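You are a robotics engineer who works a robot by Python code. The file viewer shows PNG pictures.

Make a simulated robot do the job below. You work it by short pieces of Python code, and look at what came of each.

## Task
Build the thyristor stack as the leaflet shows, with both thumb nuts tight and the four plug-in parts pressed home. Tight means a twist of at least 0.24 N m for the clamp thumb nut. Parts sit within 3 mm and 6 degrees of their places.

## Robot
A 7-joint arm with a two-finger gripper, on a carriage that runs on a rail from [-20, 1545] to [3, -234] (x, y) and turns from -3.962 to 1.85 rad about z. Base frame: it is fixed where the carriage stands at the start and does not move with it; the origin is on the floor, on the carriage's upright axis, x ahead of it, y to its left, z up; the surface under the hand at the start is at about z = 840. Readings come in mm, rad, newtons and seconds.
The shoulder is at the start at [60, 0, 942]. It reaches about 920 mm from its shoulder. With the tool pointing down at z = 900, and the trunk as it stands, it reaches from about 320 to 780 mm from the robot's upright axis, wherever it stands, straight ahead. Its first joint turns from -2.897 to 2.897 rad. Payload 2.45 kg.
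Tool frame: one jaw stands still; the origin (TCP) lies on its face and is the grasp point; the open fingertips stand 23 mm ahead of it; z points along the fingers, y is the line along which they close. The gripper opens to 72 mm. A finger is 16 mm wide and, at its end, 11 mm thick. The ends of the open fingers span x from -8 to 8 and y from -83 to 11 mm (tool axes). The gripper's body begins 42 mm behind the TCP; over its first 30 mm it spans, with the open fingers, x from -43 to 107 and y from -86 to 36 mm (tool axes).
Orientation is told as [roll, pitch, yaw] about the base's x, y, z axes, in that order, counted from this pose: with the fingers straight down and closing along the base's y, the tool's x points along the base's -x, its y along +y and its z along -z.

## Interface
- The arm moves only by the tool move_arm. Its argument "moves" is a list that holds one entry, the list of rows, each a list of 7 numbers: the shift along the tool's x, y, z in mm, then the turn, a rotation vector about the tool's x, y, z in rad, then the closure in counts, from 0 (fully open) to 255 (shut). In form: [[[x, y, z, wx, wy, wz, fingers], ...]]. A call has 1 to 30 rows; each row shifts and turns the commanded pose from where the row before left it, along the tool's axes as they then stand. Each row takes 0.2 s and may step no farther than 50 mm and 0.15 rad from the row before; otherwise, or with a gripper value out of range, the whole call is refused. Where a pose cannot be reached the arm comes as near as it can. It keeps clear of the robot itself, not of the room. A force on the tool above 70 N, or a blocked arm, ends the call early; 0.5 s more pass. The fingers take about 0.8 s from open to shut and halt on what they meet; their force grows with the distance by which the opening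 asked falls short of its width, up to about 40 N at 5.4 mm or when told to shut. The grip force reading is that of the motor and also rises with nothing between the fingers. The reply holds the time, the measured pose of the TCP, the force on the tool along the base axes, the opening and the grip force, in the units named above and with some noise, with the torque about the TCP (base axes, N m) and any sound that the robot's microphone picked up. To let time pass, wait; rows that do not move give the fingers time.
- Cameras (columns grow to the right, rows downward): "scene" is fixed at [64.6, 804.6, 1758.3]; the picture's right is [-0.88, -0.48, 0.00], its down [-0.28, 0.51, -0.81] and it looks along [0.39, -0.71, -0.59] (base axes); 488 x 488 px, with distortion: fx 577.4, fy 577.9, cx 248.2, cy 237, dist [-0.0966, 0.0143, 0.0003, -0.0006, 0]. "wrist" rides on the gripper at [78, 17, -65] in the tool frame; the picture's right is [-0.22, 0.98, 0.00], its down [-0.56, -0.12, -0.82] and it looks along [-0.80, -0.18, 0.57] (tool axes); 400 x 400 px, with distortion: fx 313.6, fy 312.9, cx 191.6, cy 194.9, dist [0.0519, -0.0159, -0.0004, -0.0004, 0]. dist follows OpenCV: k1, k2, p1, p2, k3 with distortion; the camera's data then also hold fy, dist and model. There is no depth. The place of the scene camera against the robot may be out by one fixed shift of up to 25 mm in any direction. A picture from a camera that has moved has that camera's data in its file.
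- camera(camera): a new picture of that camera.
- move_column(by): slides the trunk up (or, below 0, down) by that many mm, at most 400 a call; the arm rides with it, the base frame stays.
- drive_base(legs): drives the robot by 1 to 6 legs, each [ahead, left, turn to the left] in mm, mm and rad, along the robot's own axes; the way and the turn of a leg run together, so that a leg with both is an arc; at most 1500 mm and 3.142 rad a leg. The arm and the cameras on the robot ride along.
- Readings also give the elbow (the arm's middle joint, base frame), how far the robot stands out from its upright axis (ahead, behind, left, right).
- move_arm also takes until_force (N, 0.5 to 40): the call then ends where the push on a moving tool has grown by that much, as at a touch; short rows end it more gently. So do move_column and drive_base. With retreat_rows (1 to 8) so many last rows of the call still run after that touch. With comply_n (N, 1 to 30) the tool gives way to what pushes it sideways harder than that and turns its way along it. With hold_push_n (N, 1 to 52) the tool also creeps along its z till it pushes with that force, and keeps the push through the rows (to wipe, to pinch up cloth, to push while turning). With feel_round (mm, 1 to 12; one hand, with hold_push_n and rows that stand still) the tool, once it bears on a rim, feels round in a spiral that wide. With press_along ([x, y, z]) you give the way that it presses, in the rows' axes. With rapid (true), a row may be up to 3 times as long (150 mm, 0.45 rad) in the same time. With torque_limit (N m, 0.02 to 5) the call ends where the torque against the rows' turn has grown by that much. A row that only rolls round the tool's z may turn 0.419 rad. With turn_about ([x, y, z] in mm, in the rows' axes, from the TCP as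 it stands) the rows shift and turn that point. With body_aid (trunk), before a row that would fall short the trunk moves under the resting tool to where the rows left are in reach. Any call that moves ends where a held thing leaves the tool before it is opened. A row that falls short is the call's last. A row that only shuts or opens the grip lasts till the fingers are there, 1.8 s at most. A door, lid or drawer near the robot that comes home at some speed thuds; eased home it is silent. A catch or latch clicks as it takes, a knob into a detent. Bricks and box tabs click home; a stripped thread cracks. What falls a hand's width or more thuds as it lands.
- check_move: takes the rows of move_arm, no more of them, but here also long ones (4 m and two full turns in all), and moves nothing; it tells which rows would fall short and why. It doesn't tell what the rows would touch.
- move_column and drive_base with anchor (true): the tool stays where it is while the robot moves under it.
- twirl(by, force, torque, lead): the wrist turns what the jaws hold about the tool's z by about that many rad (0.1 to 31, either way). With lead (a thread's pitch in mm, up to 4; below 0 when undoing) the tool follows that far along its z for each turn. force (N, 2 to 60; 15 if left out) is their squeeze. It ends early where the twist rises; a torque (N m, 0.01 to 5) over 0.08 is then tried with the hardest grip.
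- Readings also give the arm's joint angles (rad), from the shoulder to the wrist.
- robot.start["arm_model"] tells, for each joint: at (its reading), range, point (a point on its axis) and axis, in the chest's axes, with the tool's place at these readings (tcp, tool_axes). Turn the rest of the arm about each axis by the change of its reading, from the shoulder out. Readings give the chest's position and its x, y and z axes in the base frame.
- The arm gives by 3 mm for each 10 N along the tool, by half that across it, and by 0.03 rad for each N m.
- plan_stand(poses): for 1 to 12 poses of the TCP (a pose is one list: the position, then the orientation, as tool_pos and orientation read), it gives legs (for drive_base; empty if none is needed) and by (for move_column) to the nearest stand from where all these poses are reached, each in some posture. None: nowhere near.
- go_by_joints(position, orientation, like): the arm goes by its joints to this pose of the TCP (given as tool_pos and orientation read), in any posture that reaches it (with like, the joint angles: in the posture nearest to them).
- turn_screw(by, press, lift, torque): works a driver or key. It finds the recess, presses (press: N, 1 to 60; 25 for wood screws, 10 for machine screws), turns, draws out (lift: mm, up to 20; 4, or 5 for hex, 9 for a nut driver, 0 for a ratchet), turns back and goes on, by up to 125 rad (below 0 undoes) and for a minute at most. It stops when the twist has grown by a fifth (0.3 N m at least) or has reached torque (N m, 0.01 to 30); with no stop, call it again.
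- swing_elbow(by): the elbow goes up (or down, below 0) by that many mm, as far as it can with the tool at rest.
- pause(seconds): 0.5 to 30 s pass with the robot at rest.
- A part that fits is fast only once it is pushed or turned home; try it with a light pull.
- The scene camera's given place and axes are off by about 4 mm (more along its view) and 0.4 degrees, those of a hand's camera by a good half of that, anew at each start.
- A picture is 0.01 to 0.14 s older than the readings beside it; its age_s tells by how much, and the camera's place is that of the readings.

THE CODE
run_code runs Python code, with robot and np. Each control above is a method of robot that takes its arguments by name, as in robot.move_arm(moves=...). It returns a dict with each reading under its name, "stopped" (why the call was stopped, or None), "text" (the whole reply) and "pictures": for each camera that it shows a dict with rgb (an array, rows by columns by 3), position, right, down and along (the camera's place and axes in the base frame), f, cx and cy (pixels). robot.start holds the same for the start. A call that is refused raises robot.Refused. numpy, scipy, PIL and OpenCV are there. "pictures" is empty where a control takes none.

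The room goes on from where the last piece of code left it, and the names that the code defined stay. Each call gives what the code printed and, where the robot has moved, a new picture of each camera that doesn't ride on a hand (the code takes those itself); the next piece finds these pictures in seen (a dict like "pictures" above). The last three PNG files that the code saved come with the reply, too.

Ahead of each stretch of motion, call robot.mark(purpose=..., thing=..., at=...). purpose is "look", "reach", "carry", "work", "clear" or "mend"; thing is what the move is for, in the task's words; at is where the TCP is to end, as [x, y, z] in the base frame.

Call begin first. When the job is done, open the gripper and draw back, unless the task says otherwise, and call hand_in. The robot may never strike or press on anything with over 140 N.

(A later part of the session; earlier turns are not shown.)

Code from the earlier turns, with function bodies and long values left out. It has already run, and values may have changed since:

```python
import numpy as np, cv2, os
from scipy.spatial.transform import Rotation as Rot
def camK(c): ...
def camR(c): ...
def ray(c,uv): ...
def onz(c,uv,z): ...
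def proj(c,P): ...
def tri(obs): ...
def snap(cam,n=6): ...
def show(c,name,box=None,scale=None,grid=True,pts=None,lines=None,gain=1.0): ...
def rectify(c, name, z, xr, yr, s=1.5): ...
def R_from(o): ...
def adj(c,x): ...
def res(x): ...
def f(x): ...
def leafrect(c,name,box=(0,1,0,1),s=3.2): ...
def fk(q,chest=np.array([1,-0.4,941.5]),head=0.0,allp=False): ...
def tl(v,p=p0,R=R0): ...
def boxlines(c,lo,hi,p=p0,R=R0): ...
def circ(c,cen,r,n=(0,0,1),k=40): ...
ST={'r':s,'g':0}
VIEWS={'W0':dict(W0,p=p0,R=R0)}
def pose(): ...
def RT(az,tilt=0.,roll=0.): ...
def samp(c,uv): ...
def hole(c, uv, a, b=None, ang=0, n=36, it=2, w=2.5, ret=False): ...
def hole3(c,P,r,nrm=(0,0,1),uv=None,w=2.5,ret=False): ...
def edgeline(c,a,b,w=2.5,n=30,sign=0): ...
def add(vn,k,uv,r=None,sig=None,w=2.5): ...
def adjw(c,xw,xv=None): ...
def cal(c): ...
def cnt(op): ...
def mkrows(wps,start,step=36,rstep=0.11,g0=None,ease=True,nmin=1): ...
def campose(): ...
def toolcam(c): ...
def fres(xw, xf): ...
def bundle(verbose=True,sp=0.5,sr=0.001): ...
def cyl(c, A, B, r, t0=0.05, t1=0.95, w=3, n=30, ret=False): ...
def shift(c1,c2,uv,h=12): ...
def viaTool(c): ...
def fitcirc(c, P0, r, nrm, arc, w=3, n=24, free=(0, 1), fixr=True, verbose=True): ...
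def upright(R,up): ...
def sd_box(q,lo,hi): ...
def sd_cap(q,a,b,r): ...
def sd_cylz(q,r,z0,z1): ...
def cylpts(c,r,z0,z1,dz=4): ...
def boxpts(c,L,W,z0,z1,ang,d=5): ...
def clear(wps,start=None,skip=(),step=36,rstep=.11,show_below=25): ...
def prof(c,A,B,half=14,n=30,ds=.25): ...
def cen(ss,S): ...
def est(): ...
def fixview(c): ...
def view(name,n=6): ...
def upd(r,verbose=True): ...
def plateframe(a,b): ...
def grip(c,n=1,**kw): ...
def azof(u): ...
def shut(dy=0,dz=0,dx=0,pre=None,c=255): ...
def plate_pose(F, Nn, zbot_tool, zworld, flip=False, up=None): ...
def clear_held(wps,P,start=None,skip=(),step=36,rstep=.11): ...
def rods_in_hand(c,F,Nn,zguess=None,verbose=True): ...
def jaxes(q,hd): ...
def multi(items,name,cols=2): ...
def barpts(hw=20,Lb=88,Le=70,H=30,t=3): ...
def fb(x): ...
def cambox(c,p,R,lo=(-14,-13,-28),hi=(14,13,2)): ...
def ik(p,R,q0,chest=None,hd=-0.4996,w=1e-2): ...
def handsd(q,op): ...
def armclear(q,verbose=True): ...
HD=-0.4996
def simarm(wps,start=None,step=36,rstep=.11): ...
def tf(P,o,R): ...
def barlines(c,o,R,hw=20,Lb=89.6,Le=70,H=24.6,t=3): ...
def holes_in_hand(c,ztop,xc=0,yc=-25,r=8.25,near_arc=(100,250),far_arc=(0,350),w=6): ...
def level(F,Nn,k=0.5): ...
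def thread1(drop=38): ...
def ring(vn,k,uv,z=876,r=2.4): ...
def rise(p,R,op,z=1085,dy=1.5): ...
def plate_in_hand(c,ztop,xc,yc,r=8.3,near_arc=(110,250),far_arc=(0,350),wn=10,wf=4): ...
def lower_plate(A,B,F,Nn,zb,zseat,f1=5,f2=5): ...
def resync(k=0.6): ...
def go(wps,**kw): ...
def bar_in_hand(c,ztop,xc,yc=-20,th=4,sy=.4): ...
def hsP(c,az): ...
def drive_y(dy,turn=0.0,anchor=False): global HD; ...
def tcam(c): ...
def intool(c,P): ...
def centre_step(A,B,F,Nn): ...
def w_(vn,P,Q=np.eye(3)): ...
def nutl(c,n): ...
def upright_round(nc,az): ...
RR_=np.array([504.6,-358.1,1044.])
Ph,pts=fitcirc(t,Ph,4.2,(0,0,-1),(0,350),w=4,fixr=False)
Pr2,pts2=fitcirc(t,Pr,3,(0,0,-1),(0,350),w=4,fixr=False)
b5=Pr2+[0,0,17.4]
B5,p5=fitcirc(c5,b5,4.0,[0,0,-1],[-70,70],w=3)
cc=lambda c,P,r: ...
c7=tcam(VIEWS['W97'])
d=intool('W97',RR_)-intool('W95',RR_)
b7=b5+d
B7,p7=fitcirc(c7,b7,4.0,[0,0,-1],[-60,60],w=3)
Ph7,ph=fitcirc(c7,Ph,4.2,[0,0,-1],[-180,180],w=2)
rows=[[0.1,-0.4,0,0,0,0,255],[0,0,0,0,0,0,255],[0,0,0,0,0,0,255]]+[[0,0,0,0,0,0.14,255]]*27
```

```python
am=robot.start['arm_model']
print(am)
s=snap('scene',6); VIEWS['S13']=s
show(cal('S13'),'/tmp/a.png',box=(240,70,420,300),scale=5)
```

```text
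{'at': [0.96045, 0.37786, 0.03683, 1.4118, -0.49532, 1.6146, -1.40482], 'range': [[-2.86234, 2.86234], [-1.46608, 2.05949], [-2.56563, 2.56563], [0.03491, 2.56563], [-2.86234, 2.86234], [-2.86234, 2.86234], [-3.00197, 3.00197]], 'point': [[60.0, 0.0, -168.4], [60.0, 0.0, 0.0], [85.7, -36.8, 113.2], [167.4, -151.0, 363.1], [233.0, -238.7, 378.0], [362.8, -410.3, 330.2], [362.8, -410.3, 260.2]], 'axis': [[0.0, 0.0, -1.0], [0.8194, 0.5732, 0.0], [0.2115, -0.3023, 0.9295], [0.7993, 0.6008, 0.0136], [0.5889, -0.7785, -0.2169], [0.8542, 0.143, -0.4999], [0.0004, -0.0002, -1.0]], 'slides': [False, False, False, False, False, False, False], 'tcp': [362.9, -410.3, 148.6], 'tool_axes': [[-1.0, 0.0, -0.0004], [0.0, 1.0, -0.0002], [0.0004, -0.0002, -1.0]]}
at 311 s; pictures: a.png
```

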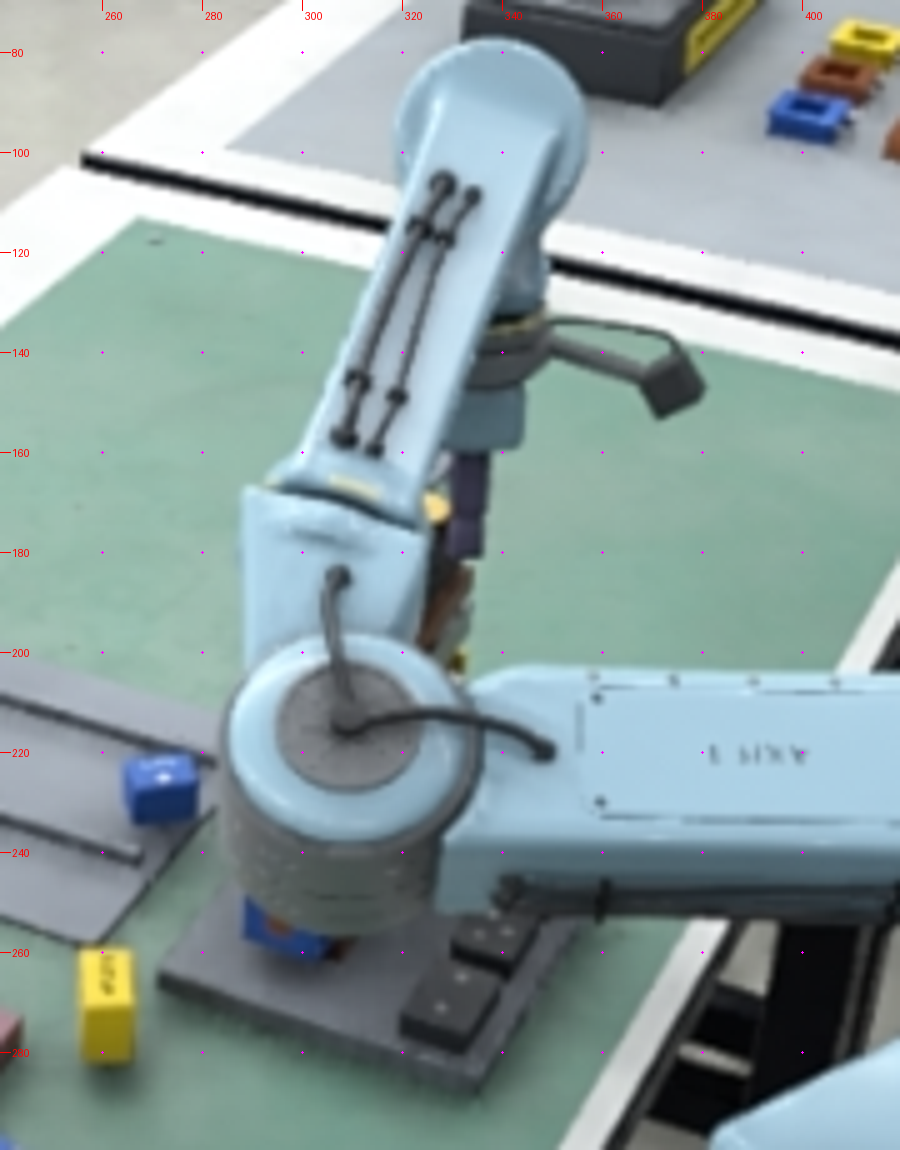

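```python
p,R=est(); print(p,R)
print(robot.check_move(moves=[[[0,0,0,0,0,0,255]]])['text'])
print(robot.check_move(moves=[[[4,0,-10,0,0,0,255],[2,0,-20,0,0,0,255],[0,0,-20,0,0,0,255]]])['text'])
print(robot.check_move(moves=[[[4,0,-10,0,0,0,255],[2,0,-20,0,0,-.1,255],[0,0,-20,0,0,-.1,255]]])['text'])
q=np.array(ST['r']['joint angles']); armclear(q)
print(fk(q,np.array(ST['r']['chest position']),HD))
```

```text
[ 479.381 -358.313 1054.613] [[-0.873 -0.486 -0.035]
 [-0.487  0.873  0.01 ]
 [ 0.025  0.026 -0.999]]
every row is in reach
every row is in reach
every row is in reach
   arm clear {'upper': 148, 'hub': 130, 'root': 87, 'fore': 87} elbow [ 419.  -77. 1084.]
(array([ 478.948, -357.523, 1053.529]), array([[-0.873, -0.486, -0.036],
       [-0.487,  0.874,  0.009],
       [ 0.027,  0.026, -0.999]]))
at 311 s; pictures: scene
```

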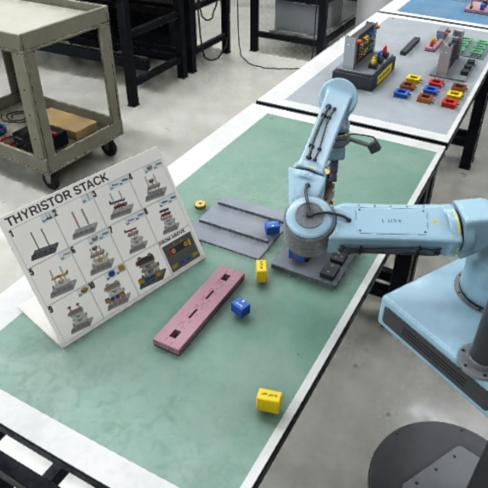

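```python
robot.mark(purpose='mend',thing='thumb nut',at=[476,-360,1100])
p,R=est()
rv=Rot.from_matrix(R.T@RT(np.degrees(0.508))).as_rotvec(); print(rv)
rows=[[4,1,-10,0,0,0,255],[1,0,-18,rv[0]/2,rv[1]/2,-.05,255],[0,0,-18,rv[0]/2,rv[1]/2,-.1,230]]+[[0,0,0,0,0,-.4,max(cnt(42),230-30*(i+1))] for i in range(7)]
rows=[[float(v) for v in r[:6]]+[int(r[6])] for r in rows]
t=robot.check_move(moves=[rows])['text']; print(t)
if 'every row' in t:
    r=upd(robot.move_arm(moves=[rows])); ST['g']=rows[-1][6]; ST['cmd']=est(); print(r['text'])
```

```text
[ 0.026 -0.025  0.   ]
every row is in reach
t 313.3 pos [476.5, -359.9, 1099.2] F [0.6, -0.5, -0.1] T [-0.03, -0.01, 0.0] open 42.0 gf 0.1 q [-1.2   1.07 -1.66  2.    0.55  1.74  1.  ] 
time: 313.3
tool_pos: [476.5, -359.9, 1099.2]
orientation: [-0.002, 0.01, -2.82]
contact_force: [0.6, -0.5, -0.1]
torque: [-0.03, -0.01, 0.0]
opening: 42.0
grasp_force: 0.1
joint angles: [-1.201, 1.068, -1.662, 1.995, 0.548, 1.744, 0.998]
elbow: [348.4, -61.8, 1305.6]
joints allow a turn about the tool's z of: [2.967, -5.934]
trunk travel left (down, up): [-588.0, 2.0]
robot x, y, heading: [2.9, -234.1, -0.495]
stands out: [572.0, 1078.0, 1793.0, 245.0]
chest position: [1.8, -231.0, 1104.7]
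chest axes: [[0.8785, -0.4777, -0.0002], [0.4777, 0.8785, -0.0002], [0.0003, 0.0001, 1.0]]
at 313 s; pictures: scene
```

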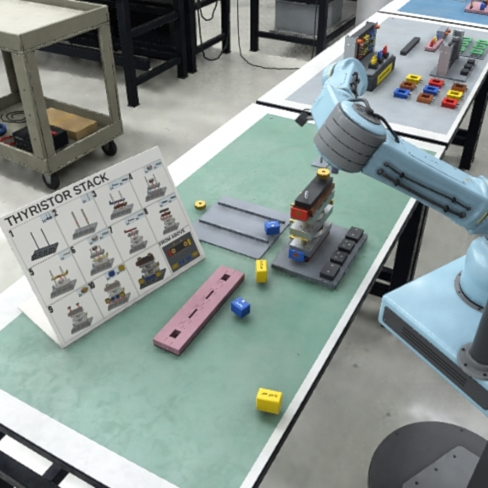

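```python
Rn=RT(0); 
def overnut(Pc,Rn,z,gap=4): return np.r_[Pc[:2],z]+Rn[:,1]*(16+gap)
robot.mark(purpose='mend',thing='thumb nut',at=overnut(RR_,Rn,1085).tolist())
p,R=ST['cmd']
rows=[[0.,0.,0.,0.,0.,-.4,cnt(42)]]*6
R1=R@Rot.from_rotvec([0,0,-2.4]).as_matrix()
rw,_=mkrows([(overnut(RR_,Rn,1090),Rn,cnt(40))],(p,R1),step=15,rstep=.13)
rows=rows+rw
t=robot.check_move(moves=[rows])['text']; print(t,len(rows))
if 'every row' in t:
    r=upd(robot.move_arm(moves=[rows])); ST['g']=rows[-1][6]; ST['cmd']=est(); print(r['elbow'],ST['cmd'])
    view('W100'); print(intool('W100',RR_).round(2))
    show(cal('W100'),'/tmp/a.png',scale=3)
```

```text
every row is in reach 11
t 316.0 pos [502.5, -338.5, 1089.7] F [-0.2, 0.8, 0.1] T [0.01, 0.0, 0.04] open 39.9 gf 0.0 q [-0.99  0.55 -0.91  1.92  0.23  1.09 -0.96] 
[272.5, -174.0, 1437.5] (array([ 503.121, -338.403, 1090.357]), array([[-1.   ,  0.005, -0.003],
       [ 0.005,  1.   , -0.006],
       [ 0.003, -0.006, -1.   ]]))
[ -1.7  -19.42  46.47]
at 316 s; pictures: scene, a.png
```

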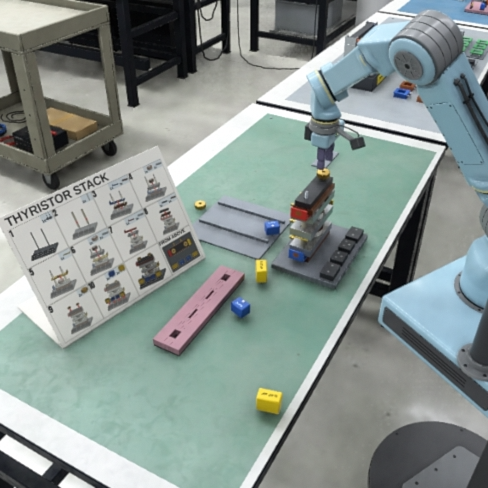

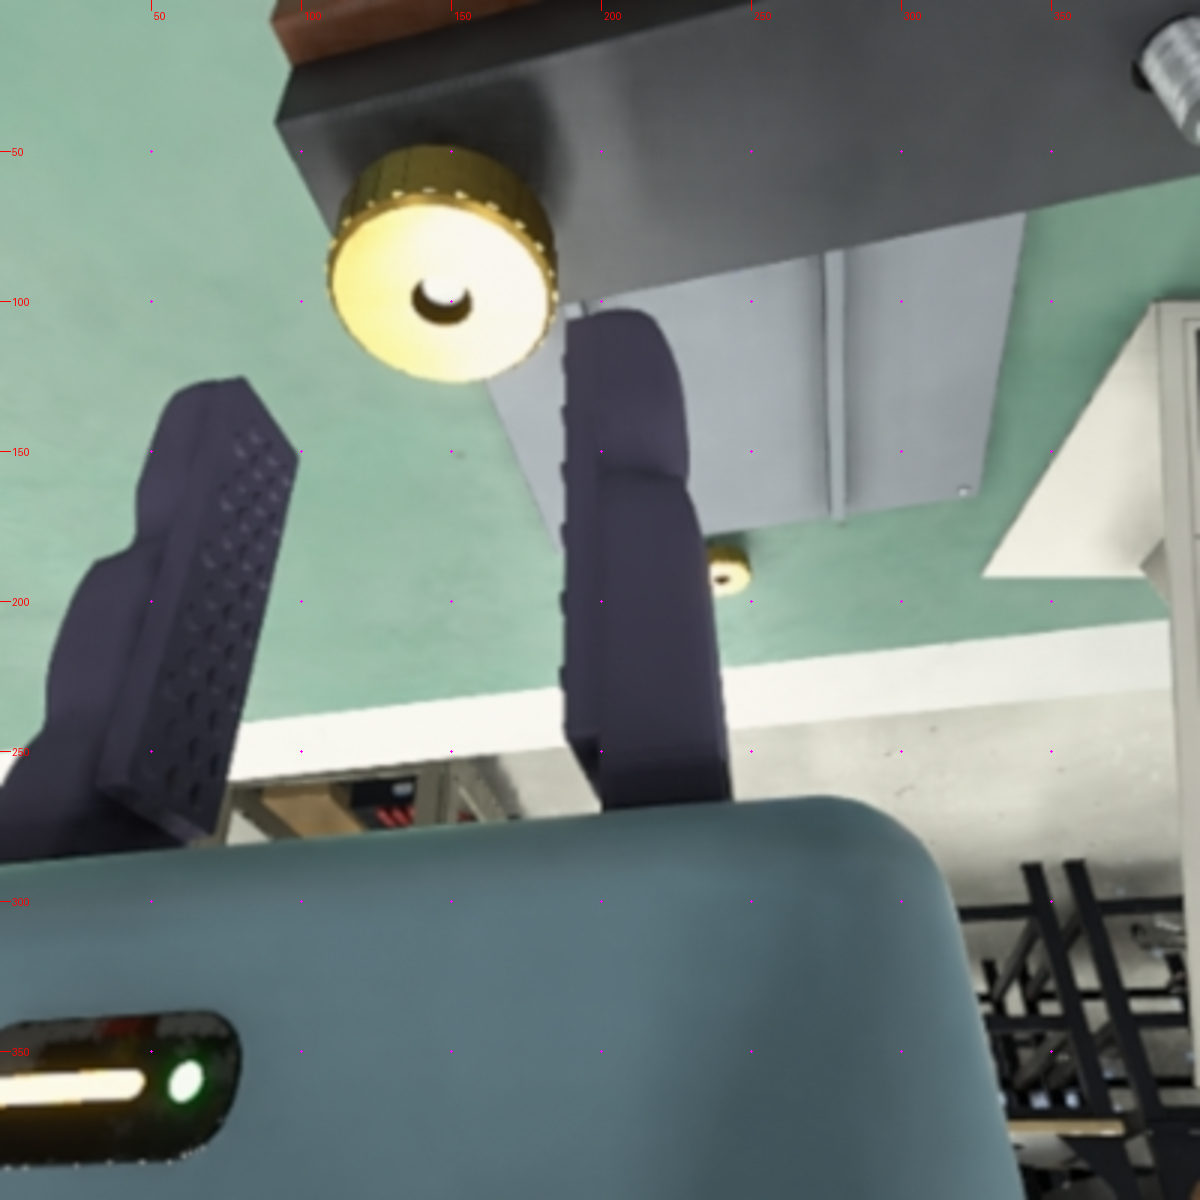

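```python
c=tcam(VIEWS['W100']); P0=intool('W100',RR_+[0,0,3])
Pn,pn=fitcirc(c,P0,4.2,[0,0,-1],[60,300],w=2.5)
Pb,pb=fitcirc(c,P0+[0,0,1],16,[0,0,-1],[110,250],w=2.5)
Pt,pt=fitcirc(c,intool('W100',RR_),3,[0,0,-1],[120,240],w=2.5)
print(P0)
t=np.linspace(0,2*np.pi,40)
show(c,'/tmp/a.png',(95,35,200,140),10,pts=np.vstack([pn[::3],pb[::3],pt[::4]]),lines=[cc(c,Pn,15),cc(c,Pn+[0,0,12],16)])
```

```text
circle [ -1.66 -19.85  43.47] r 4.2 res 0.1
   circle [ -1.61 -19.69  44.47] r 16 res 0.43
   circle [ -1.62 -19.81  46.47] r 3 res 0.09
[ -1.693 -19.437  43.466]
at 316 s; pictures: a.png
```

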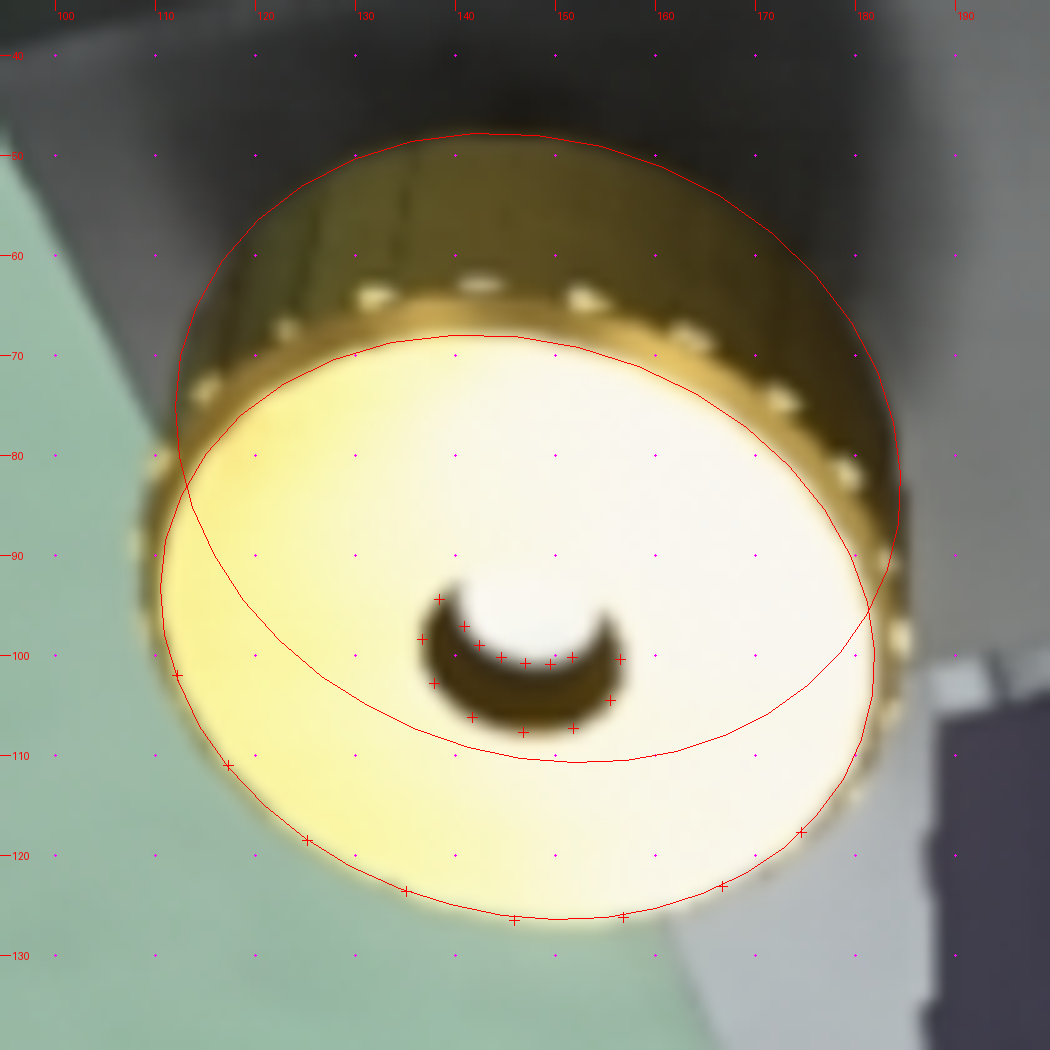

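```python
p,R=ST['cmd']; pe=p+R@np.array([-1.65,0,33])
robot.mark(purpose='reach',thing='thumb nut',at=pe.tolist())
r=go([(pe,Rn)],step=18)
view('W101'); P0=intool('W101',RR_+[0,0,3]); c=tcam(VIEWS['W101'])
Pn,pn=fitcirc(c,P0,4.2,[0,0,-1],[60,300],w=2.5); print(P0, r['orientation'])
show(c,'/tmp/a.png',(60,70,240,210),6,pts=pn[::3],lines=[cc(c,Pn,15),cc(c,Pn+[0,0,12],16)])
```

```text
t 317.0 pos [506.1, -337.1, 1055.3] F [0.3, -0.5, 0.7] T [-0.01, 0.0, 0.01] open 39.9 gf 0.0 q [-0.95  0.59 -0.85  1.96  0.33  1.   -0.99] 
   rows 3 est [ 505.7 -337.6 1056.2] err [ 1.   1.  -1.2] [-2.  -2.1  1.4] est-cmd [ 1.   1.  -1.2]
   circle [  1.   -19.9    9.23] r 4.2 res 0.09
[  1.115 -20.46    9.233] [-0.001, -0.003, 0.001]
at 317 s; pictures: scene, a.png
```

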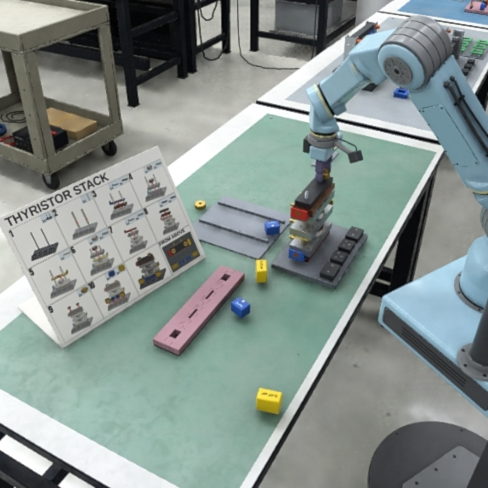

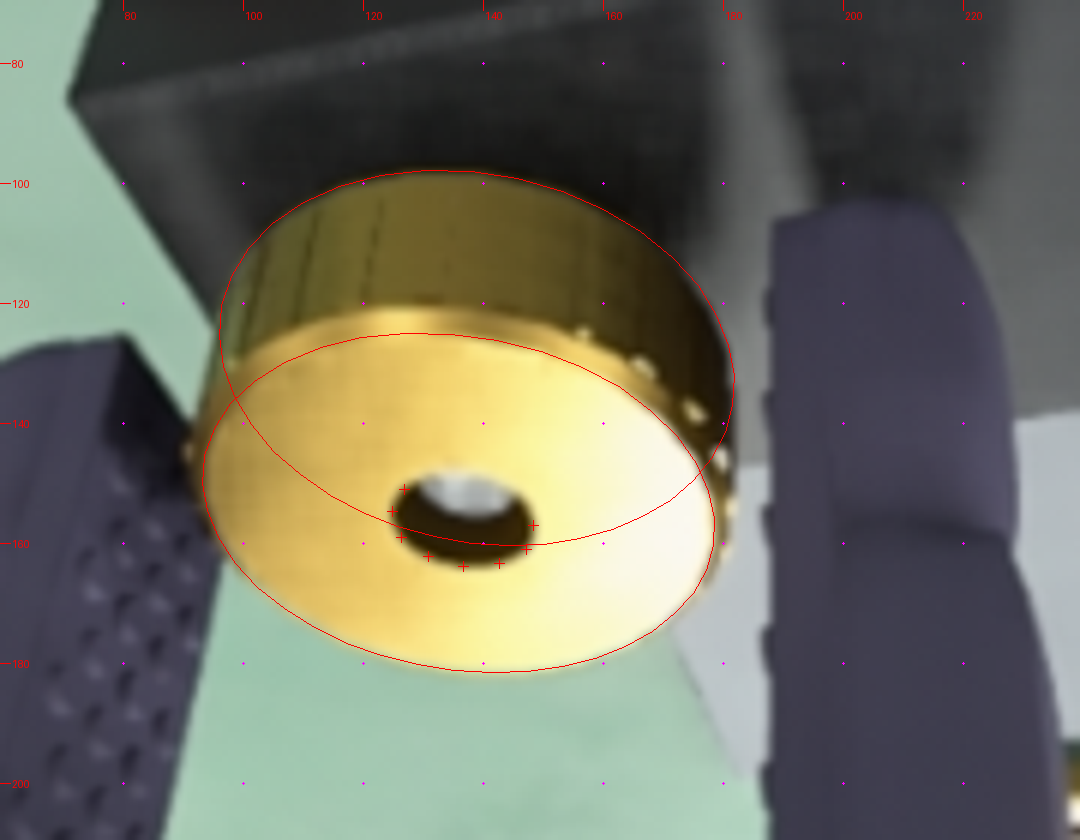

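```python
robot.mark(purpose='work',thing='thumb nut',at=[504.8,-342,1055])
r=shut(dx=0.7,dy=-4.1,dz=-1.0,pre=cnt(36))
print(r['text'][:200])
if abs(r['opening']-30.3)<1.5 and np.linalg.norm(r['contact_force'])<15:
    r=upd(robot.twirl(by=6.3,lead=1.25)); print(r['text'])
    ST['cmd']=est(); ST['g']=cnt(r['opening'])
    view('W102'); print(intool('W102',RR_).round(2))
    show(cal('W102'),'/tmp/a.png',scale=3)
```

```text
t 317.6 pos [505.0, -343.2, 1057.4] F [1.5, 2.7, -0.5] T [0.04, 0.0, -0.01] open 30.7 gf 39.8 q [-0.94  0.59 -0.85  1.96  0.32  1.   -1.  ] 
time: 317.6
tool_pos: [505.0, -343.2, 1057.4]
orientation: [-0.001, -0.004, 0.001]
contact_force: [1.5, 2.7, -0.5]
torque: [0.04, 0.0, -0.01]
opening: 30.7
grasp_force: 39.8
joint angles: [-0.935, 0.5
t 380.8 pos [494.0, -345.2, 1056.1] F [-0.07, 0.09, -0.13] T [-0.01, 0.03, 0.0] open 48.0 gf 0.1 q [-1.12  1.55 -1.93  1.98  0.44  2.45  3.02] 
   extra {'fingers rolled': 5.62, 'strokes': 9}
time: 380.8
tool_pos: [494.0, -345.2, 1056.1]
orientation: [0.016, 0.004, 0.912]
contact_force: [-0.3, 0.8, -0.1]
mean force: [-0.07, 0.09, -0.13]
torque: [-0.01, 0.03, 0.0]
opening: 48.0
grasp_force: 0.1
joint angles: [-1.119, 1.55, -1.934, 1.983, 0.436, 2.449, 3.025]
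elbow: [408.6, -57.7, 1131.3]
trunk travel left (down, up): [-588.0, 2.0]
robot x, y, heading: [2.9, -234.1, -0.495]
stands out: [568.0, 1078.0, 1793.0, 245.0]
chest position: [2.7, -230.1, 1106.4]
chest axes: [[0.8785, -0.4777, 0.0001], [0.4777, 0.8785, 0.0], [0.0, 0.0001, 1.0]]
fingers rolled: 5.62
strokes: 9
[  2.93 -16.19  11.96]
at 381 s; pictures: scene, a.png
```

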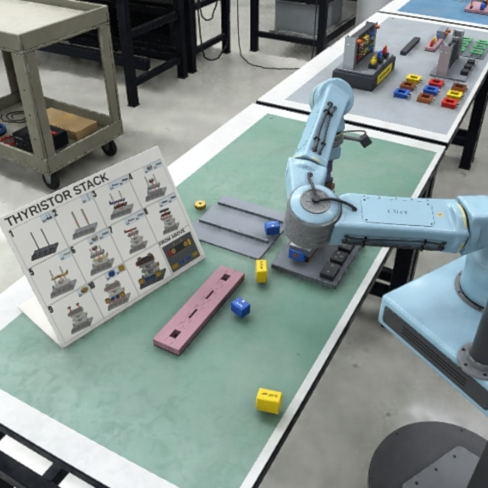

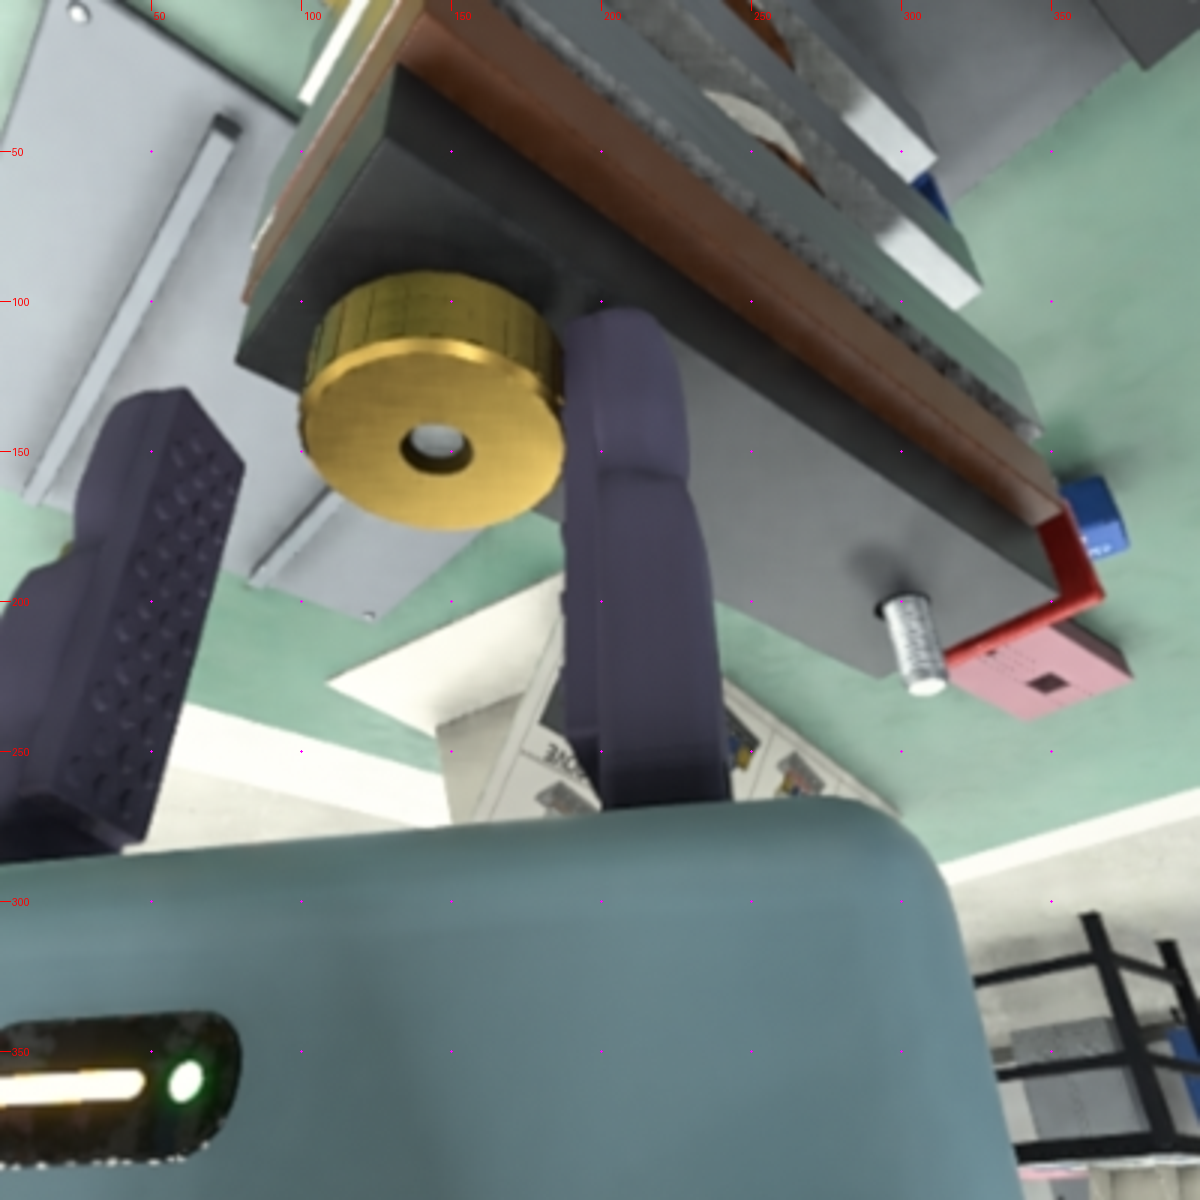

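```python
def nutmeas(name,rod,ztop,showit=True,arc=[60,300]):
    view(name); c=tcam(VIEWS[name]); P0=intool(name,np.r_[rod[:2],ztop])
    Pn,pn=fitcirc(c,P0,4.2,[0,0,-1],arc,w=3,verbose=False)
    Pt,pt=fitcirc(c,intool(name,rod),3,[0,0,-1],[130,230],w=2,verbose=False)
    print('  nut by pose',P0.round(2),'hole',Pn.round(2),'tip',Pt.round(2))
    if showit:
        u=proj(c,Pn); show(c,'/tmp/a.png',(u[0]-70,u[1]-75,u[0]+70,u[1]+45),7,pts=np.vstack([pn[::3],pt[::6]]),lines=[cc(c,Pn,15),cc(c,Pn+[0,0,12],16)])
    return Pn,P0
Pn,P0=nutmeas('W103',RR_,1046.0)
print(est())
```

```text
nut by pose [  2.94 -16.15   9.96] hole [  2.83 -16.17   9.96] tip [  2.72 -16.35  11.96]
(array([ 493.788, -345.969, 1056.231]), array([[-0.611, -0.791, -0.017],
       [-0.791,  0.611,  0.006],
       [ 0.005,  0.017, -1.   ]]))
at 381 s; pictures: a.png
```

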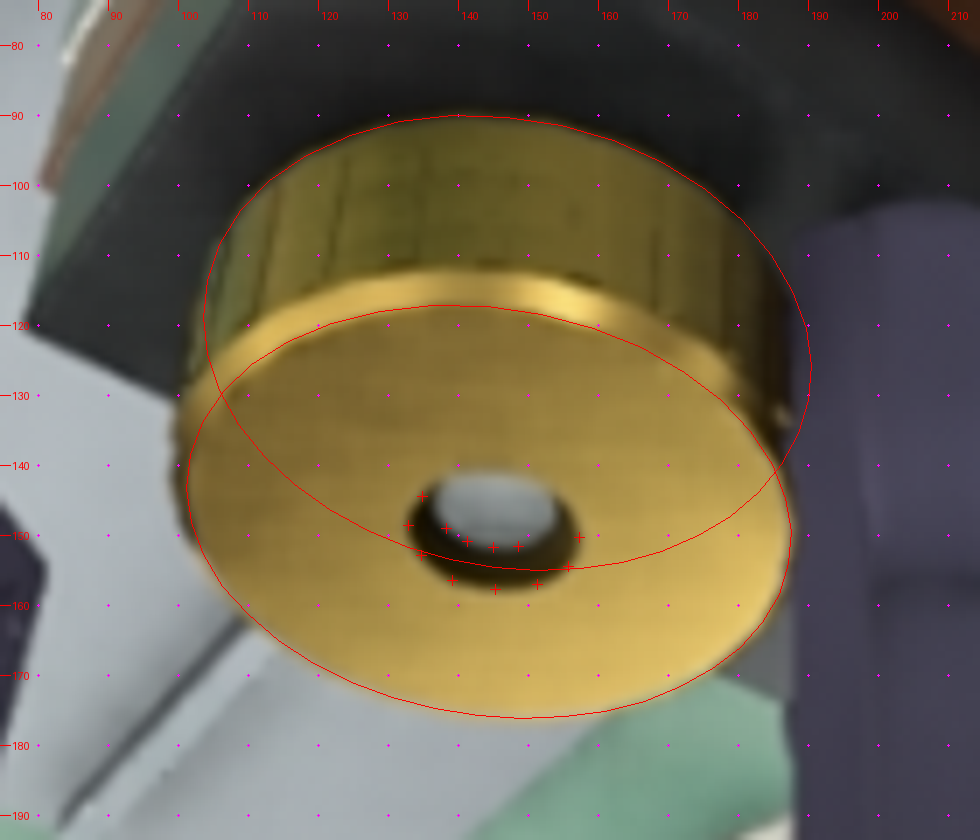

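```python
robot.mark(purpose='work',thing='thumb nut',at=[482,-366,1057])
p,R=est(); yaw=np.degrees(ST['r']['orientation'][2])
rv=Rot.from_matrix(R.T@RT(yaw)).as_rotvec(); print(rv)
g=cnt(48)
rows=[[2.8,7.8,-1.0,float(rv[0]),float(rv[1]),0.,g]]+[[0.,0.,0.,0.,0.,-.2,g]]+[[0.,0.,0.,0.,0.,-.38,g]]*18+[[0.,0.,0.,0.,0.,-.2,g]]
try:
    r=upd(robot.move_arm(moves=[rows],turn_about=[0,-24,16])); ST['g']=g; ST['cmd']=est(); print(r['orientation'],r['elbow'])
    Pn,P0=nutmeas('W104',RR_,1046.0)
except robot.Refused as e: print('refused',e)
```

```text
[ 0.017 -0.005  0.001]
refused row 2 steps farther than a row can; nothing moved
at 381 s; pictures: scene
```

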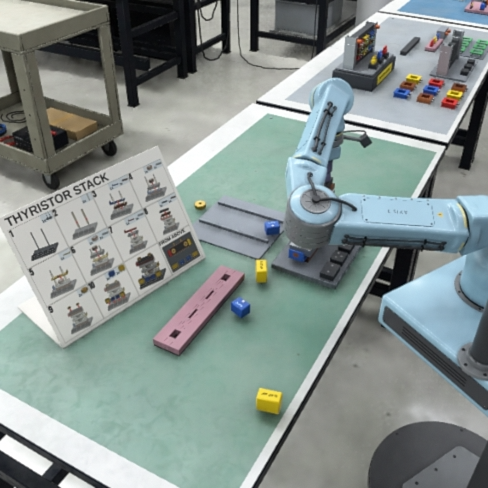

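```python
def ramp(tot,mx):
    n=max(1,int(np.ceil(abs(tot)/mx))+1); w=np.ones(n)
    if n>=3: w[0]=w[-1]=.5
    return [float(v) for v in w/w.sum()*tot]
rows=[[2.8,7.8,-1.0,float(rv[0]),float(rv[1]),0.,g]]+[[0.,0.,0.,0.,0.,a,g] for a in ramp(-7.25,.28)]
print(len(rows))
try:
    r=upd(robot.move_arm(moves=[rows],turn_about=[0,-24,16],rapid=True)); ST['g']=g; ST['cmd']=est(); print(r['orientation'],r['elbow'])
    Pn,P0=nutmeas('W104',RR_,1046.0)
except robot.Refused as e: print('refused',e)
```

```text
28
t 386.9 pos [481.0, -365.1, 1057.4] F [0.3, 0.3, -0.3] T [0.01, 0.03, -0.04] open 48.0 gf 0.1 q [-0.45  0.43 -0.25  2.02 -0.06  0.83 -2.49] 
[0.002, 0.002, 1.886] [254.2, -276.4, 1459.8]
  nut by pose [  0.76 -24.28  11.14] hole [  0.24 -24.03  11.14] tip [  0.06 -24.19  13.14]
at 387 s; pictures: scene, a.png
```

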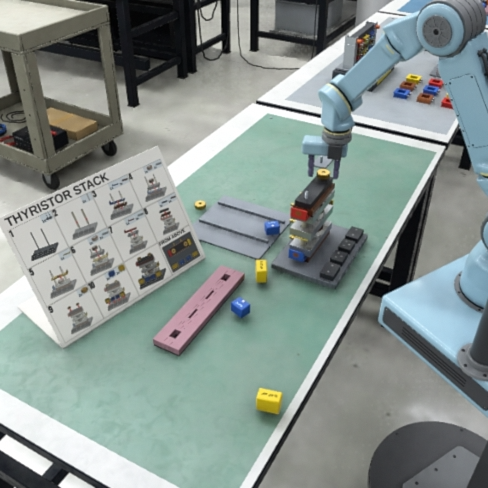

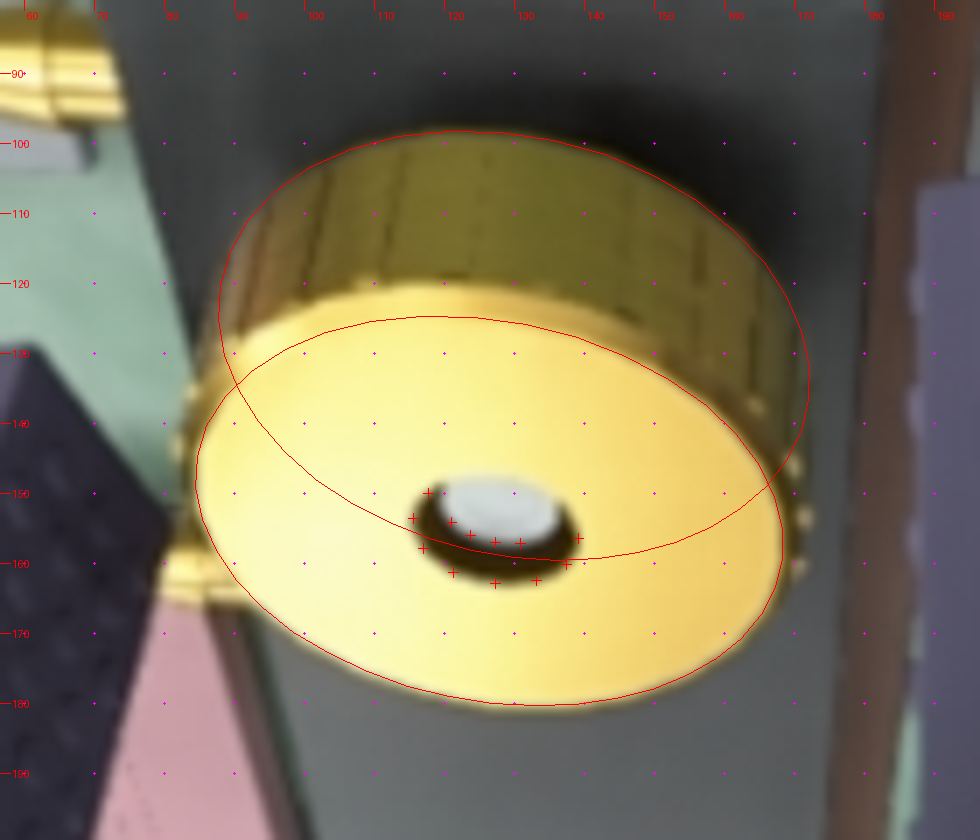

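```python
GL=cnt(30.3)
def fwd(Pn,tot=5.3,mx=.2,tl=.12,dz=0.,gl=None):
    gl=gl or GL
    r=upd(robot.move_arm(moves=[[[float(Pn[0]),float(Pn[1]+15.9),float(dz),0.,0.,0.,cnt(35)],[0.]*6+[gl]]]))
    if not 29.5<r['opening']<32.6: print('odd grip'); return r
    rows=[[0.,0.,a*1.25/2/np.pi,0.,0.,a,gl] for a in ramp(tot,mx)]
    y0=r['orientation'][2]
    r=upd(robot.move_arm(moves=[rows],turn_about=[0,-15.9,16],torque_limit=tl,**({'rapid':True} if mx>.149 else {})))
    ST['g']=gl; ST['cmd']=est(); print('   turned',round((y0-r['orientation'][2])%(2*np.pi),3),r['elbow'],r['orientation'])
    return r
r=fwd(Pn,dz=0.8)
Pn,P0=nutmeas('W105',RR_,1044.95)
```

```text
t 387.5 pos [489.5, -363.5, 1056.6] F [-0.9, -1.9, 0.0] T [-0.02, 0.03, 0.0] open 31.5 gf 6.5 q [-0.46  0.44 -0.25  1.99 -0.07  0.84 -2.48] 
t 392.6 pos [519.3, -363.9, 1056.4] F [-0.4, 0.4, 0.9] T [0.01, 0.01, -0.03] open 30.8 gf 3.6 q [-1.09  0.9  -1.28  1.89  0.58  1.36  0.46] STOP stopped in row 22: the held thing left the tool; the commanded pose is now the measured one
   turned 3.796 [344.9, -111.0, 1349.0] [-0.005, 0.001, -1.911]
  nut by pose [  0.28 -15.8   11.78] hole [  1.49 -14.94  11.78] tip [ -0.73 -15.93  12.73]
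at 393 s; pictures: scene, a.png
```

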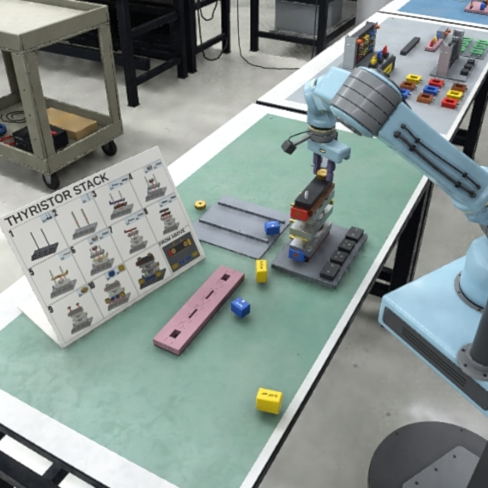

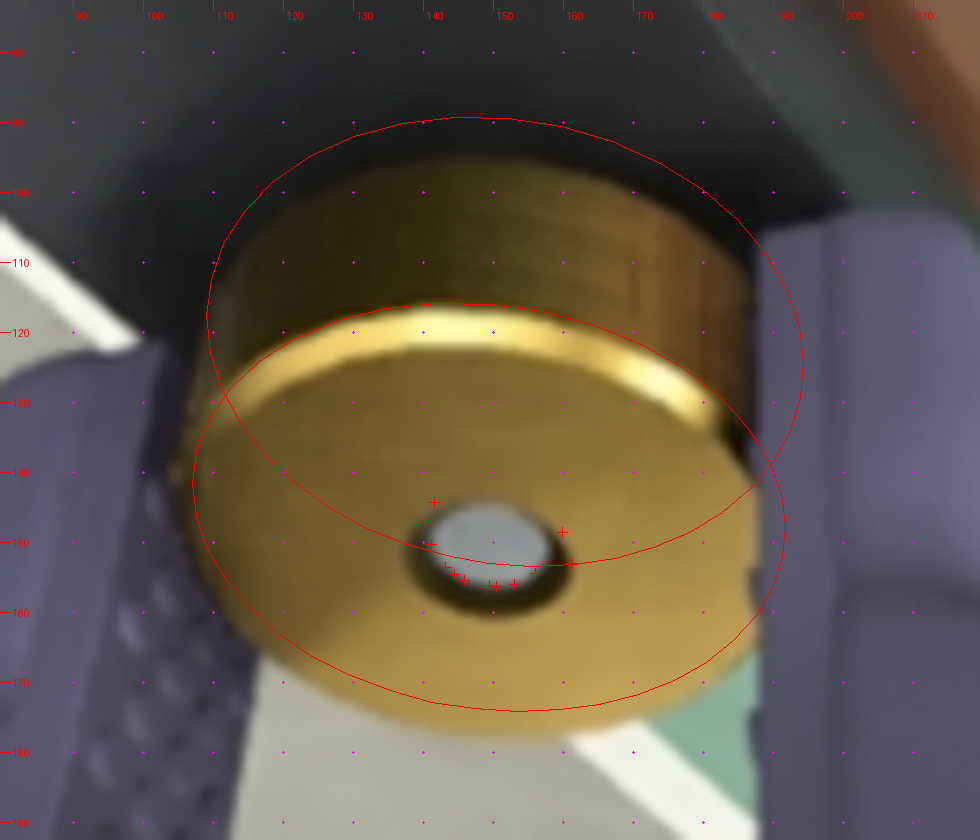

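```python
GL=cnt(28.4)
def yaw(r): return r['orientation'][2]
def turn(tot,mx=.2,tl=.12,gl=None,pre=()):
    gl=gl or GL; y0=yaw(ST['r'])
    rows=list(pre)+[[0.,0.,a*1.25/2/np.pi,0.,0.,a,gl] for a in ramp(tot,mx)]
    r=upd(robot.move_arm(moves=[rows],turn_about=[0,-15.6,16],torque_limit=tl,**({'rapid':True} if mx>.149 else {})))
    ST['g']=gl; ST['cmd']=est(); a=(y0-yaw(r))%(2*np.pi); print('   turned',round(a,3),r['elbow'],r['orientation'])
    return r,a
def back(rod,ztop,yaw_to=110.,op=42.):
    name='Wt'; view(name,2); P=intool(name,np.r_[rod[:2],ztop]); p,R=est(); y=np.degrees(yaw(ST['r']))
    rv=Rot.from_matrix(R.T@RT(y)).as_rotvec()*.7; g=cnt(op); tot=-np.radians((yaw_to-y)%360)
    rows=[[0.,1.5,0.,0.,0.,0.,g],[float(P[0])*.7,float(P[1]+op/2-1.5),0.,float(rv[0]),float(rv[1]),0.,g]]+[[0.,0.,0.,0.,0.,a,g] for a in ramp(tot,.3)]
    r=upd(robot.move_arm(moves=[rows],turn_about=[0,-op/2,16],rapid=True)); ST['g']=g; ST['cmd']=est(); print('   back',round(tot,2),r['orientation'],r['elbow'])
    return r
r,a=turn(1.8,pre=[[0.]*6+[GL]])
if not r['stopped']:
    r=back(RR_,1044.9)
    Pn,P0=nutmeas('W106',RR_,1044.9)
```

```text
t 395.3 pos [496.3, -370.2, 1056.5] F [2.9, 2.0, -0.5] T [-0.02, -0.02, 0.0] open 30.3 gf 15.0 q [-1.13  1.24 -1.66  1.96  0.65  1.85  1.78] 
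   turned 1.799 [387.1, -66.4, 1242.3] [-0.003, 0.0, 2.573]
t 400.1 pos [483.3, -365.4, 1056.1] F [-0.2, -0.2, 0.3] T [-0.03, -0.02, 0.03] open 41.8 gf 0.1 q [-0.44  0.43 -0.22  2.01 -0.08  0.83 -2.52] 
   back -5.63 [0.002, 0.004, 1.928] [259.3, -281.1, 1456.4]
  nut by pose [  0.13 -21.95  11.77] hole [  0.15 -22.6   11.77] tip [  0.02 -22.71  12.67]
at 400 s; pictures: scene, a.png
```

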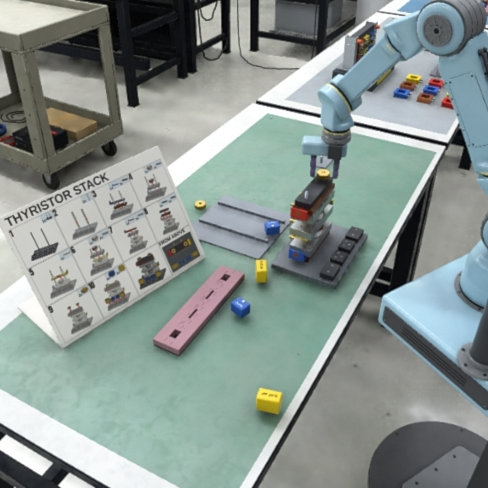

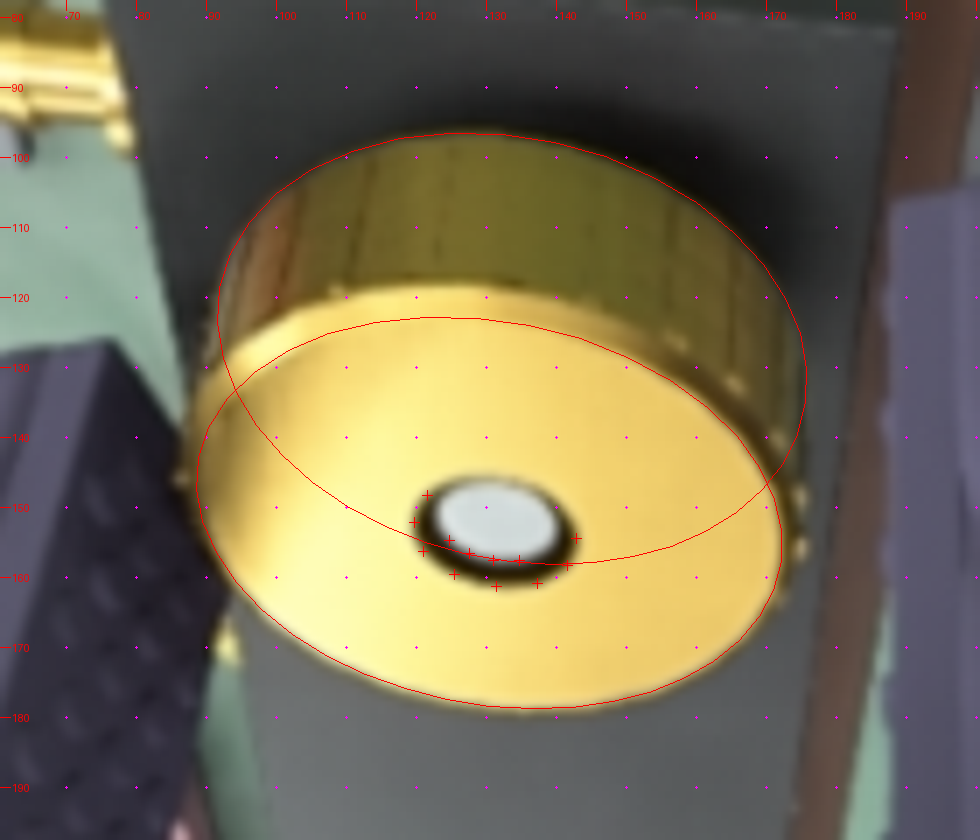

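```python
def regrip(Pn,zt=11.0,gl=None):
    gl=gl or GL
    r=upd(robot.move_arm(moves=[[[float(Pn[0]),float(Pn[1]+15.6),float(Pn[2]-zt),0.,0.,0.,cnt(35)],[0.]*6+[gl]]])); ST['g']=gl
    assert 29.3<r['opening']<32.6
    return r
regrip((Pn+P0)/2)
r,a=turn(5.6)
if not r['stopped']:
    r=back(RR_,1043.8)
Pn,P0=nutmeas('W107',RR_,1043.8)
```

```text
t 401.0 pos [490.4, -363.4, 1054.7] F [1.4, -2.0, 0.6] T [-0.02, 0.01, -0.04] open 30.5 gf 18.4 q [-0.44  0.44 -0.22  1.99 -0.08  0.84 -2.51] 
t 408.4 pos [497.7, -370.9, 1054.1] F [-0.7, 0.0, -0.2] T [0.04, 0.04, 0.06] open 30.3 gf 17.4 q [-1.13  1.25 -1.66  1.96  0.65  1.85  1.76] 
   turned 5.608 [387.7, -63.2, 1237.8] [0.004, -0.002, 2.603]
t 413.4 pos [486.7, -366.0, 1056.3] F [1.4, 0.3, -0.6] T [0.04, -0.01, -0.02] open 41.6 gf 0.0 q [-0.42  0.44 -0.21  2.   -0.09  0.84 -2.51] 
   back -5.6 [0.006, -0.003, 1.925] [259.4, -281.5, 1453.3]
  nut by pose [ -1.19 -19.6   12.43] hole [ -2.08 -20.68  12.43] tip [ -2.38 -20.78  12.23]
at 413 s; pictures: scene, a.png
```

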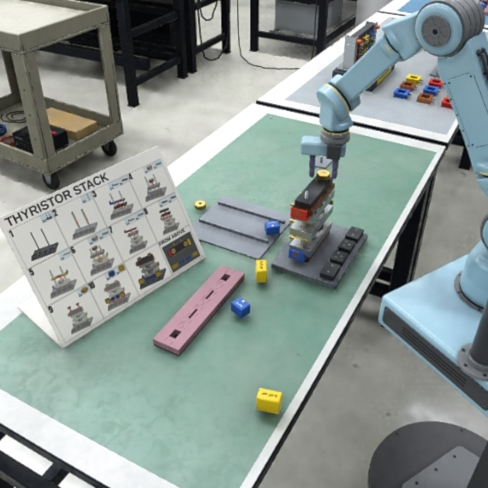

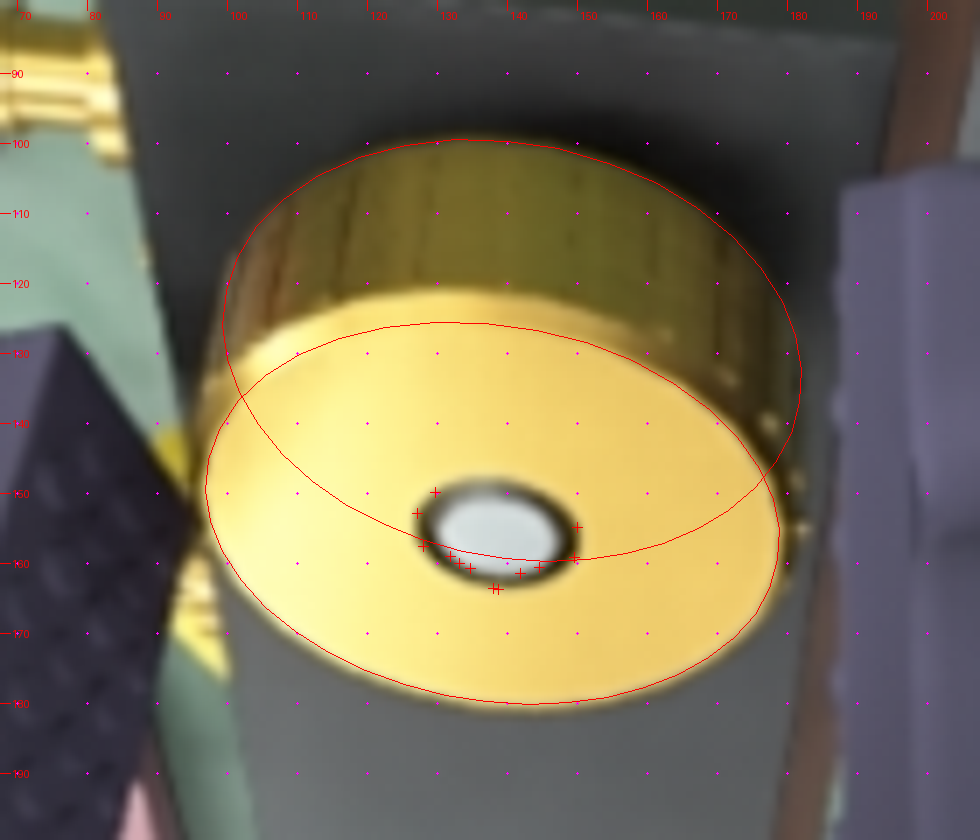

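```python
regrip((Pn+P0)/2)
r,a=turn(4.1,mx=.145,tl=.11)
if not r['stopped']:
    r,a=turn(1.6,mx=.1,tl=.11)
print(r['text'])
Pn,P0=nutmeas('W108',RR_,1042.7)
```

```text
t 414.3 pos [490.3, -363.9, 1054.6] F [1.3, -0.3, 0.5] T [-0.04, -0.04, 0.01] open 31.1 gf 18.4 q [-0.43  0.44 -0.21  1.99 -0.09  0.84 -2.5 ] 
t 420.0 pos [508.3, -342.2, 1053.6] F [-0.3, -0.5, 0.4] T [-0.07, 0.0, -0.03] open 31.1 gf 18.5 q [-0.91  0.6  -0.82  1.95  0.32  0.98 -0.76] STOP stopped in row 17: the torque grew by the amount asked; the commanded pose is now the measured one
   turned 2.137 [295.7, -185.7, 1426.8] [0.0, -0.002, -0.213]
time: 420.0
tool_pos: [508.3, -342.2, 1053.6]
orientation: [0.0, -0.002, -0.213]
contact_force: [-0.3, -0.5, 0.4]
torque: [-0.07, 0.0, -0.03]
opening: 31.1
grasp_force: 18.5
joint angles: [-0.913, 0.595, -0.817, 1.951, 0.316, 0.984, -0.764]
elbow: [295.7, -185.7, 1426.8]
joints allow a turn about the tool's z of: [5.411, -3.491]
trunk travel left (down, up): [-588.0, 2.0]
robot x, y, heading: [2.9, -234.1, -0.495]
stands out: [557.0, 1078.0, 1793.0, 245.0]
chest position: [2.1, -230.9, 1104.3]
chest axes: [[0.8785, -0.4777, 0.0], [0.4777, 0.8785, 0.0], [0.0, 0.0, 1.0]]
stopped in row 17: the torque grew by the amount asked; the commanded pose is now the measured one
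  nut by pose [ -0.16 -16.62  10.95] hole [ -0.   -15.79  10.95] tip [  0.24 -15.73   9.65]
at 420 s; pictures: scene, a.png
```

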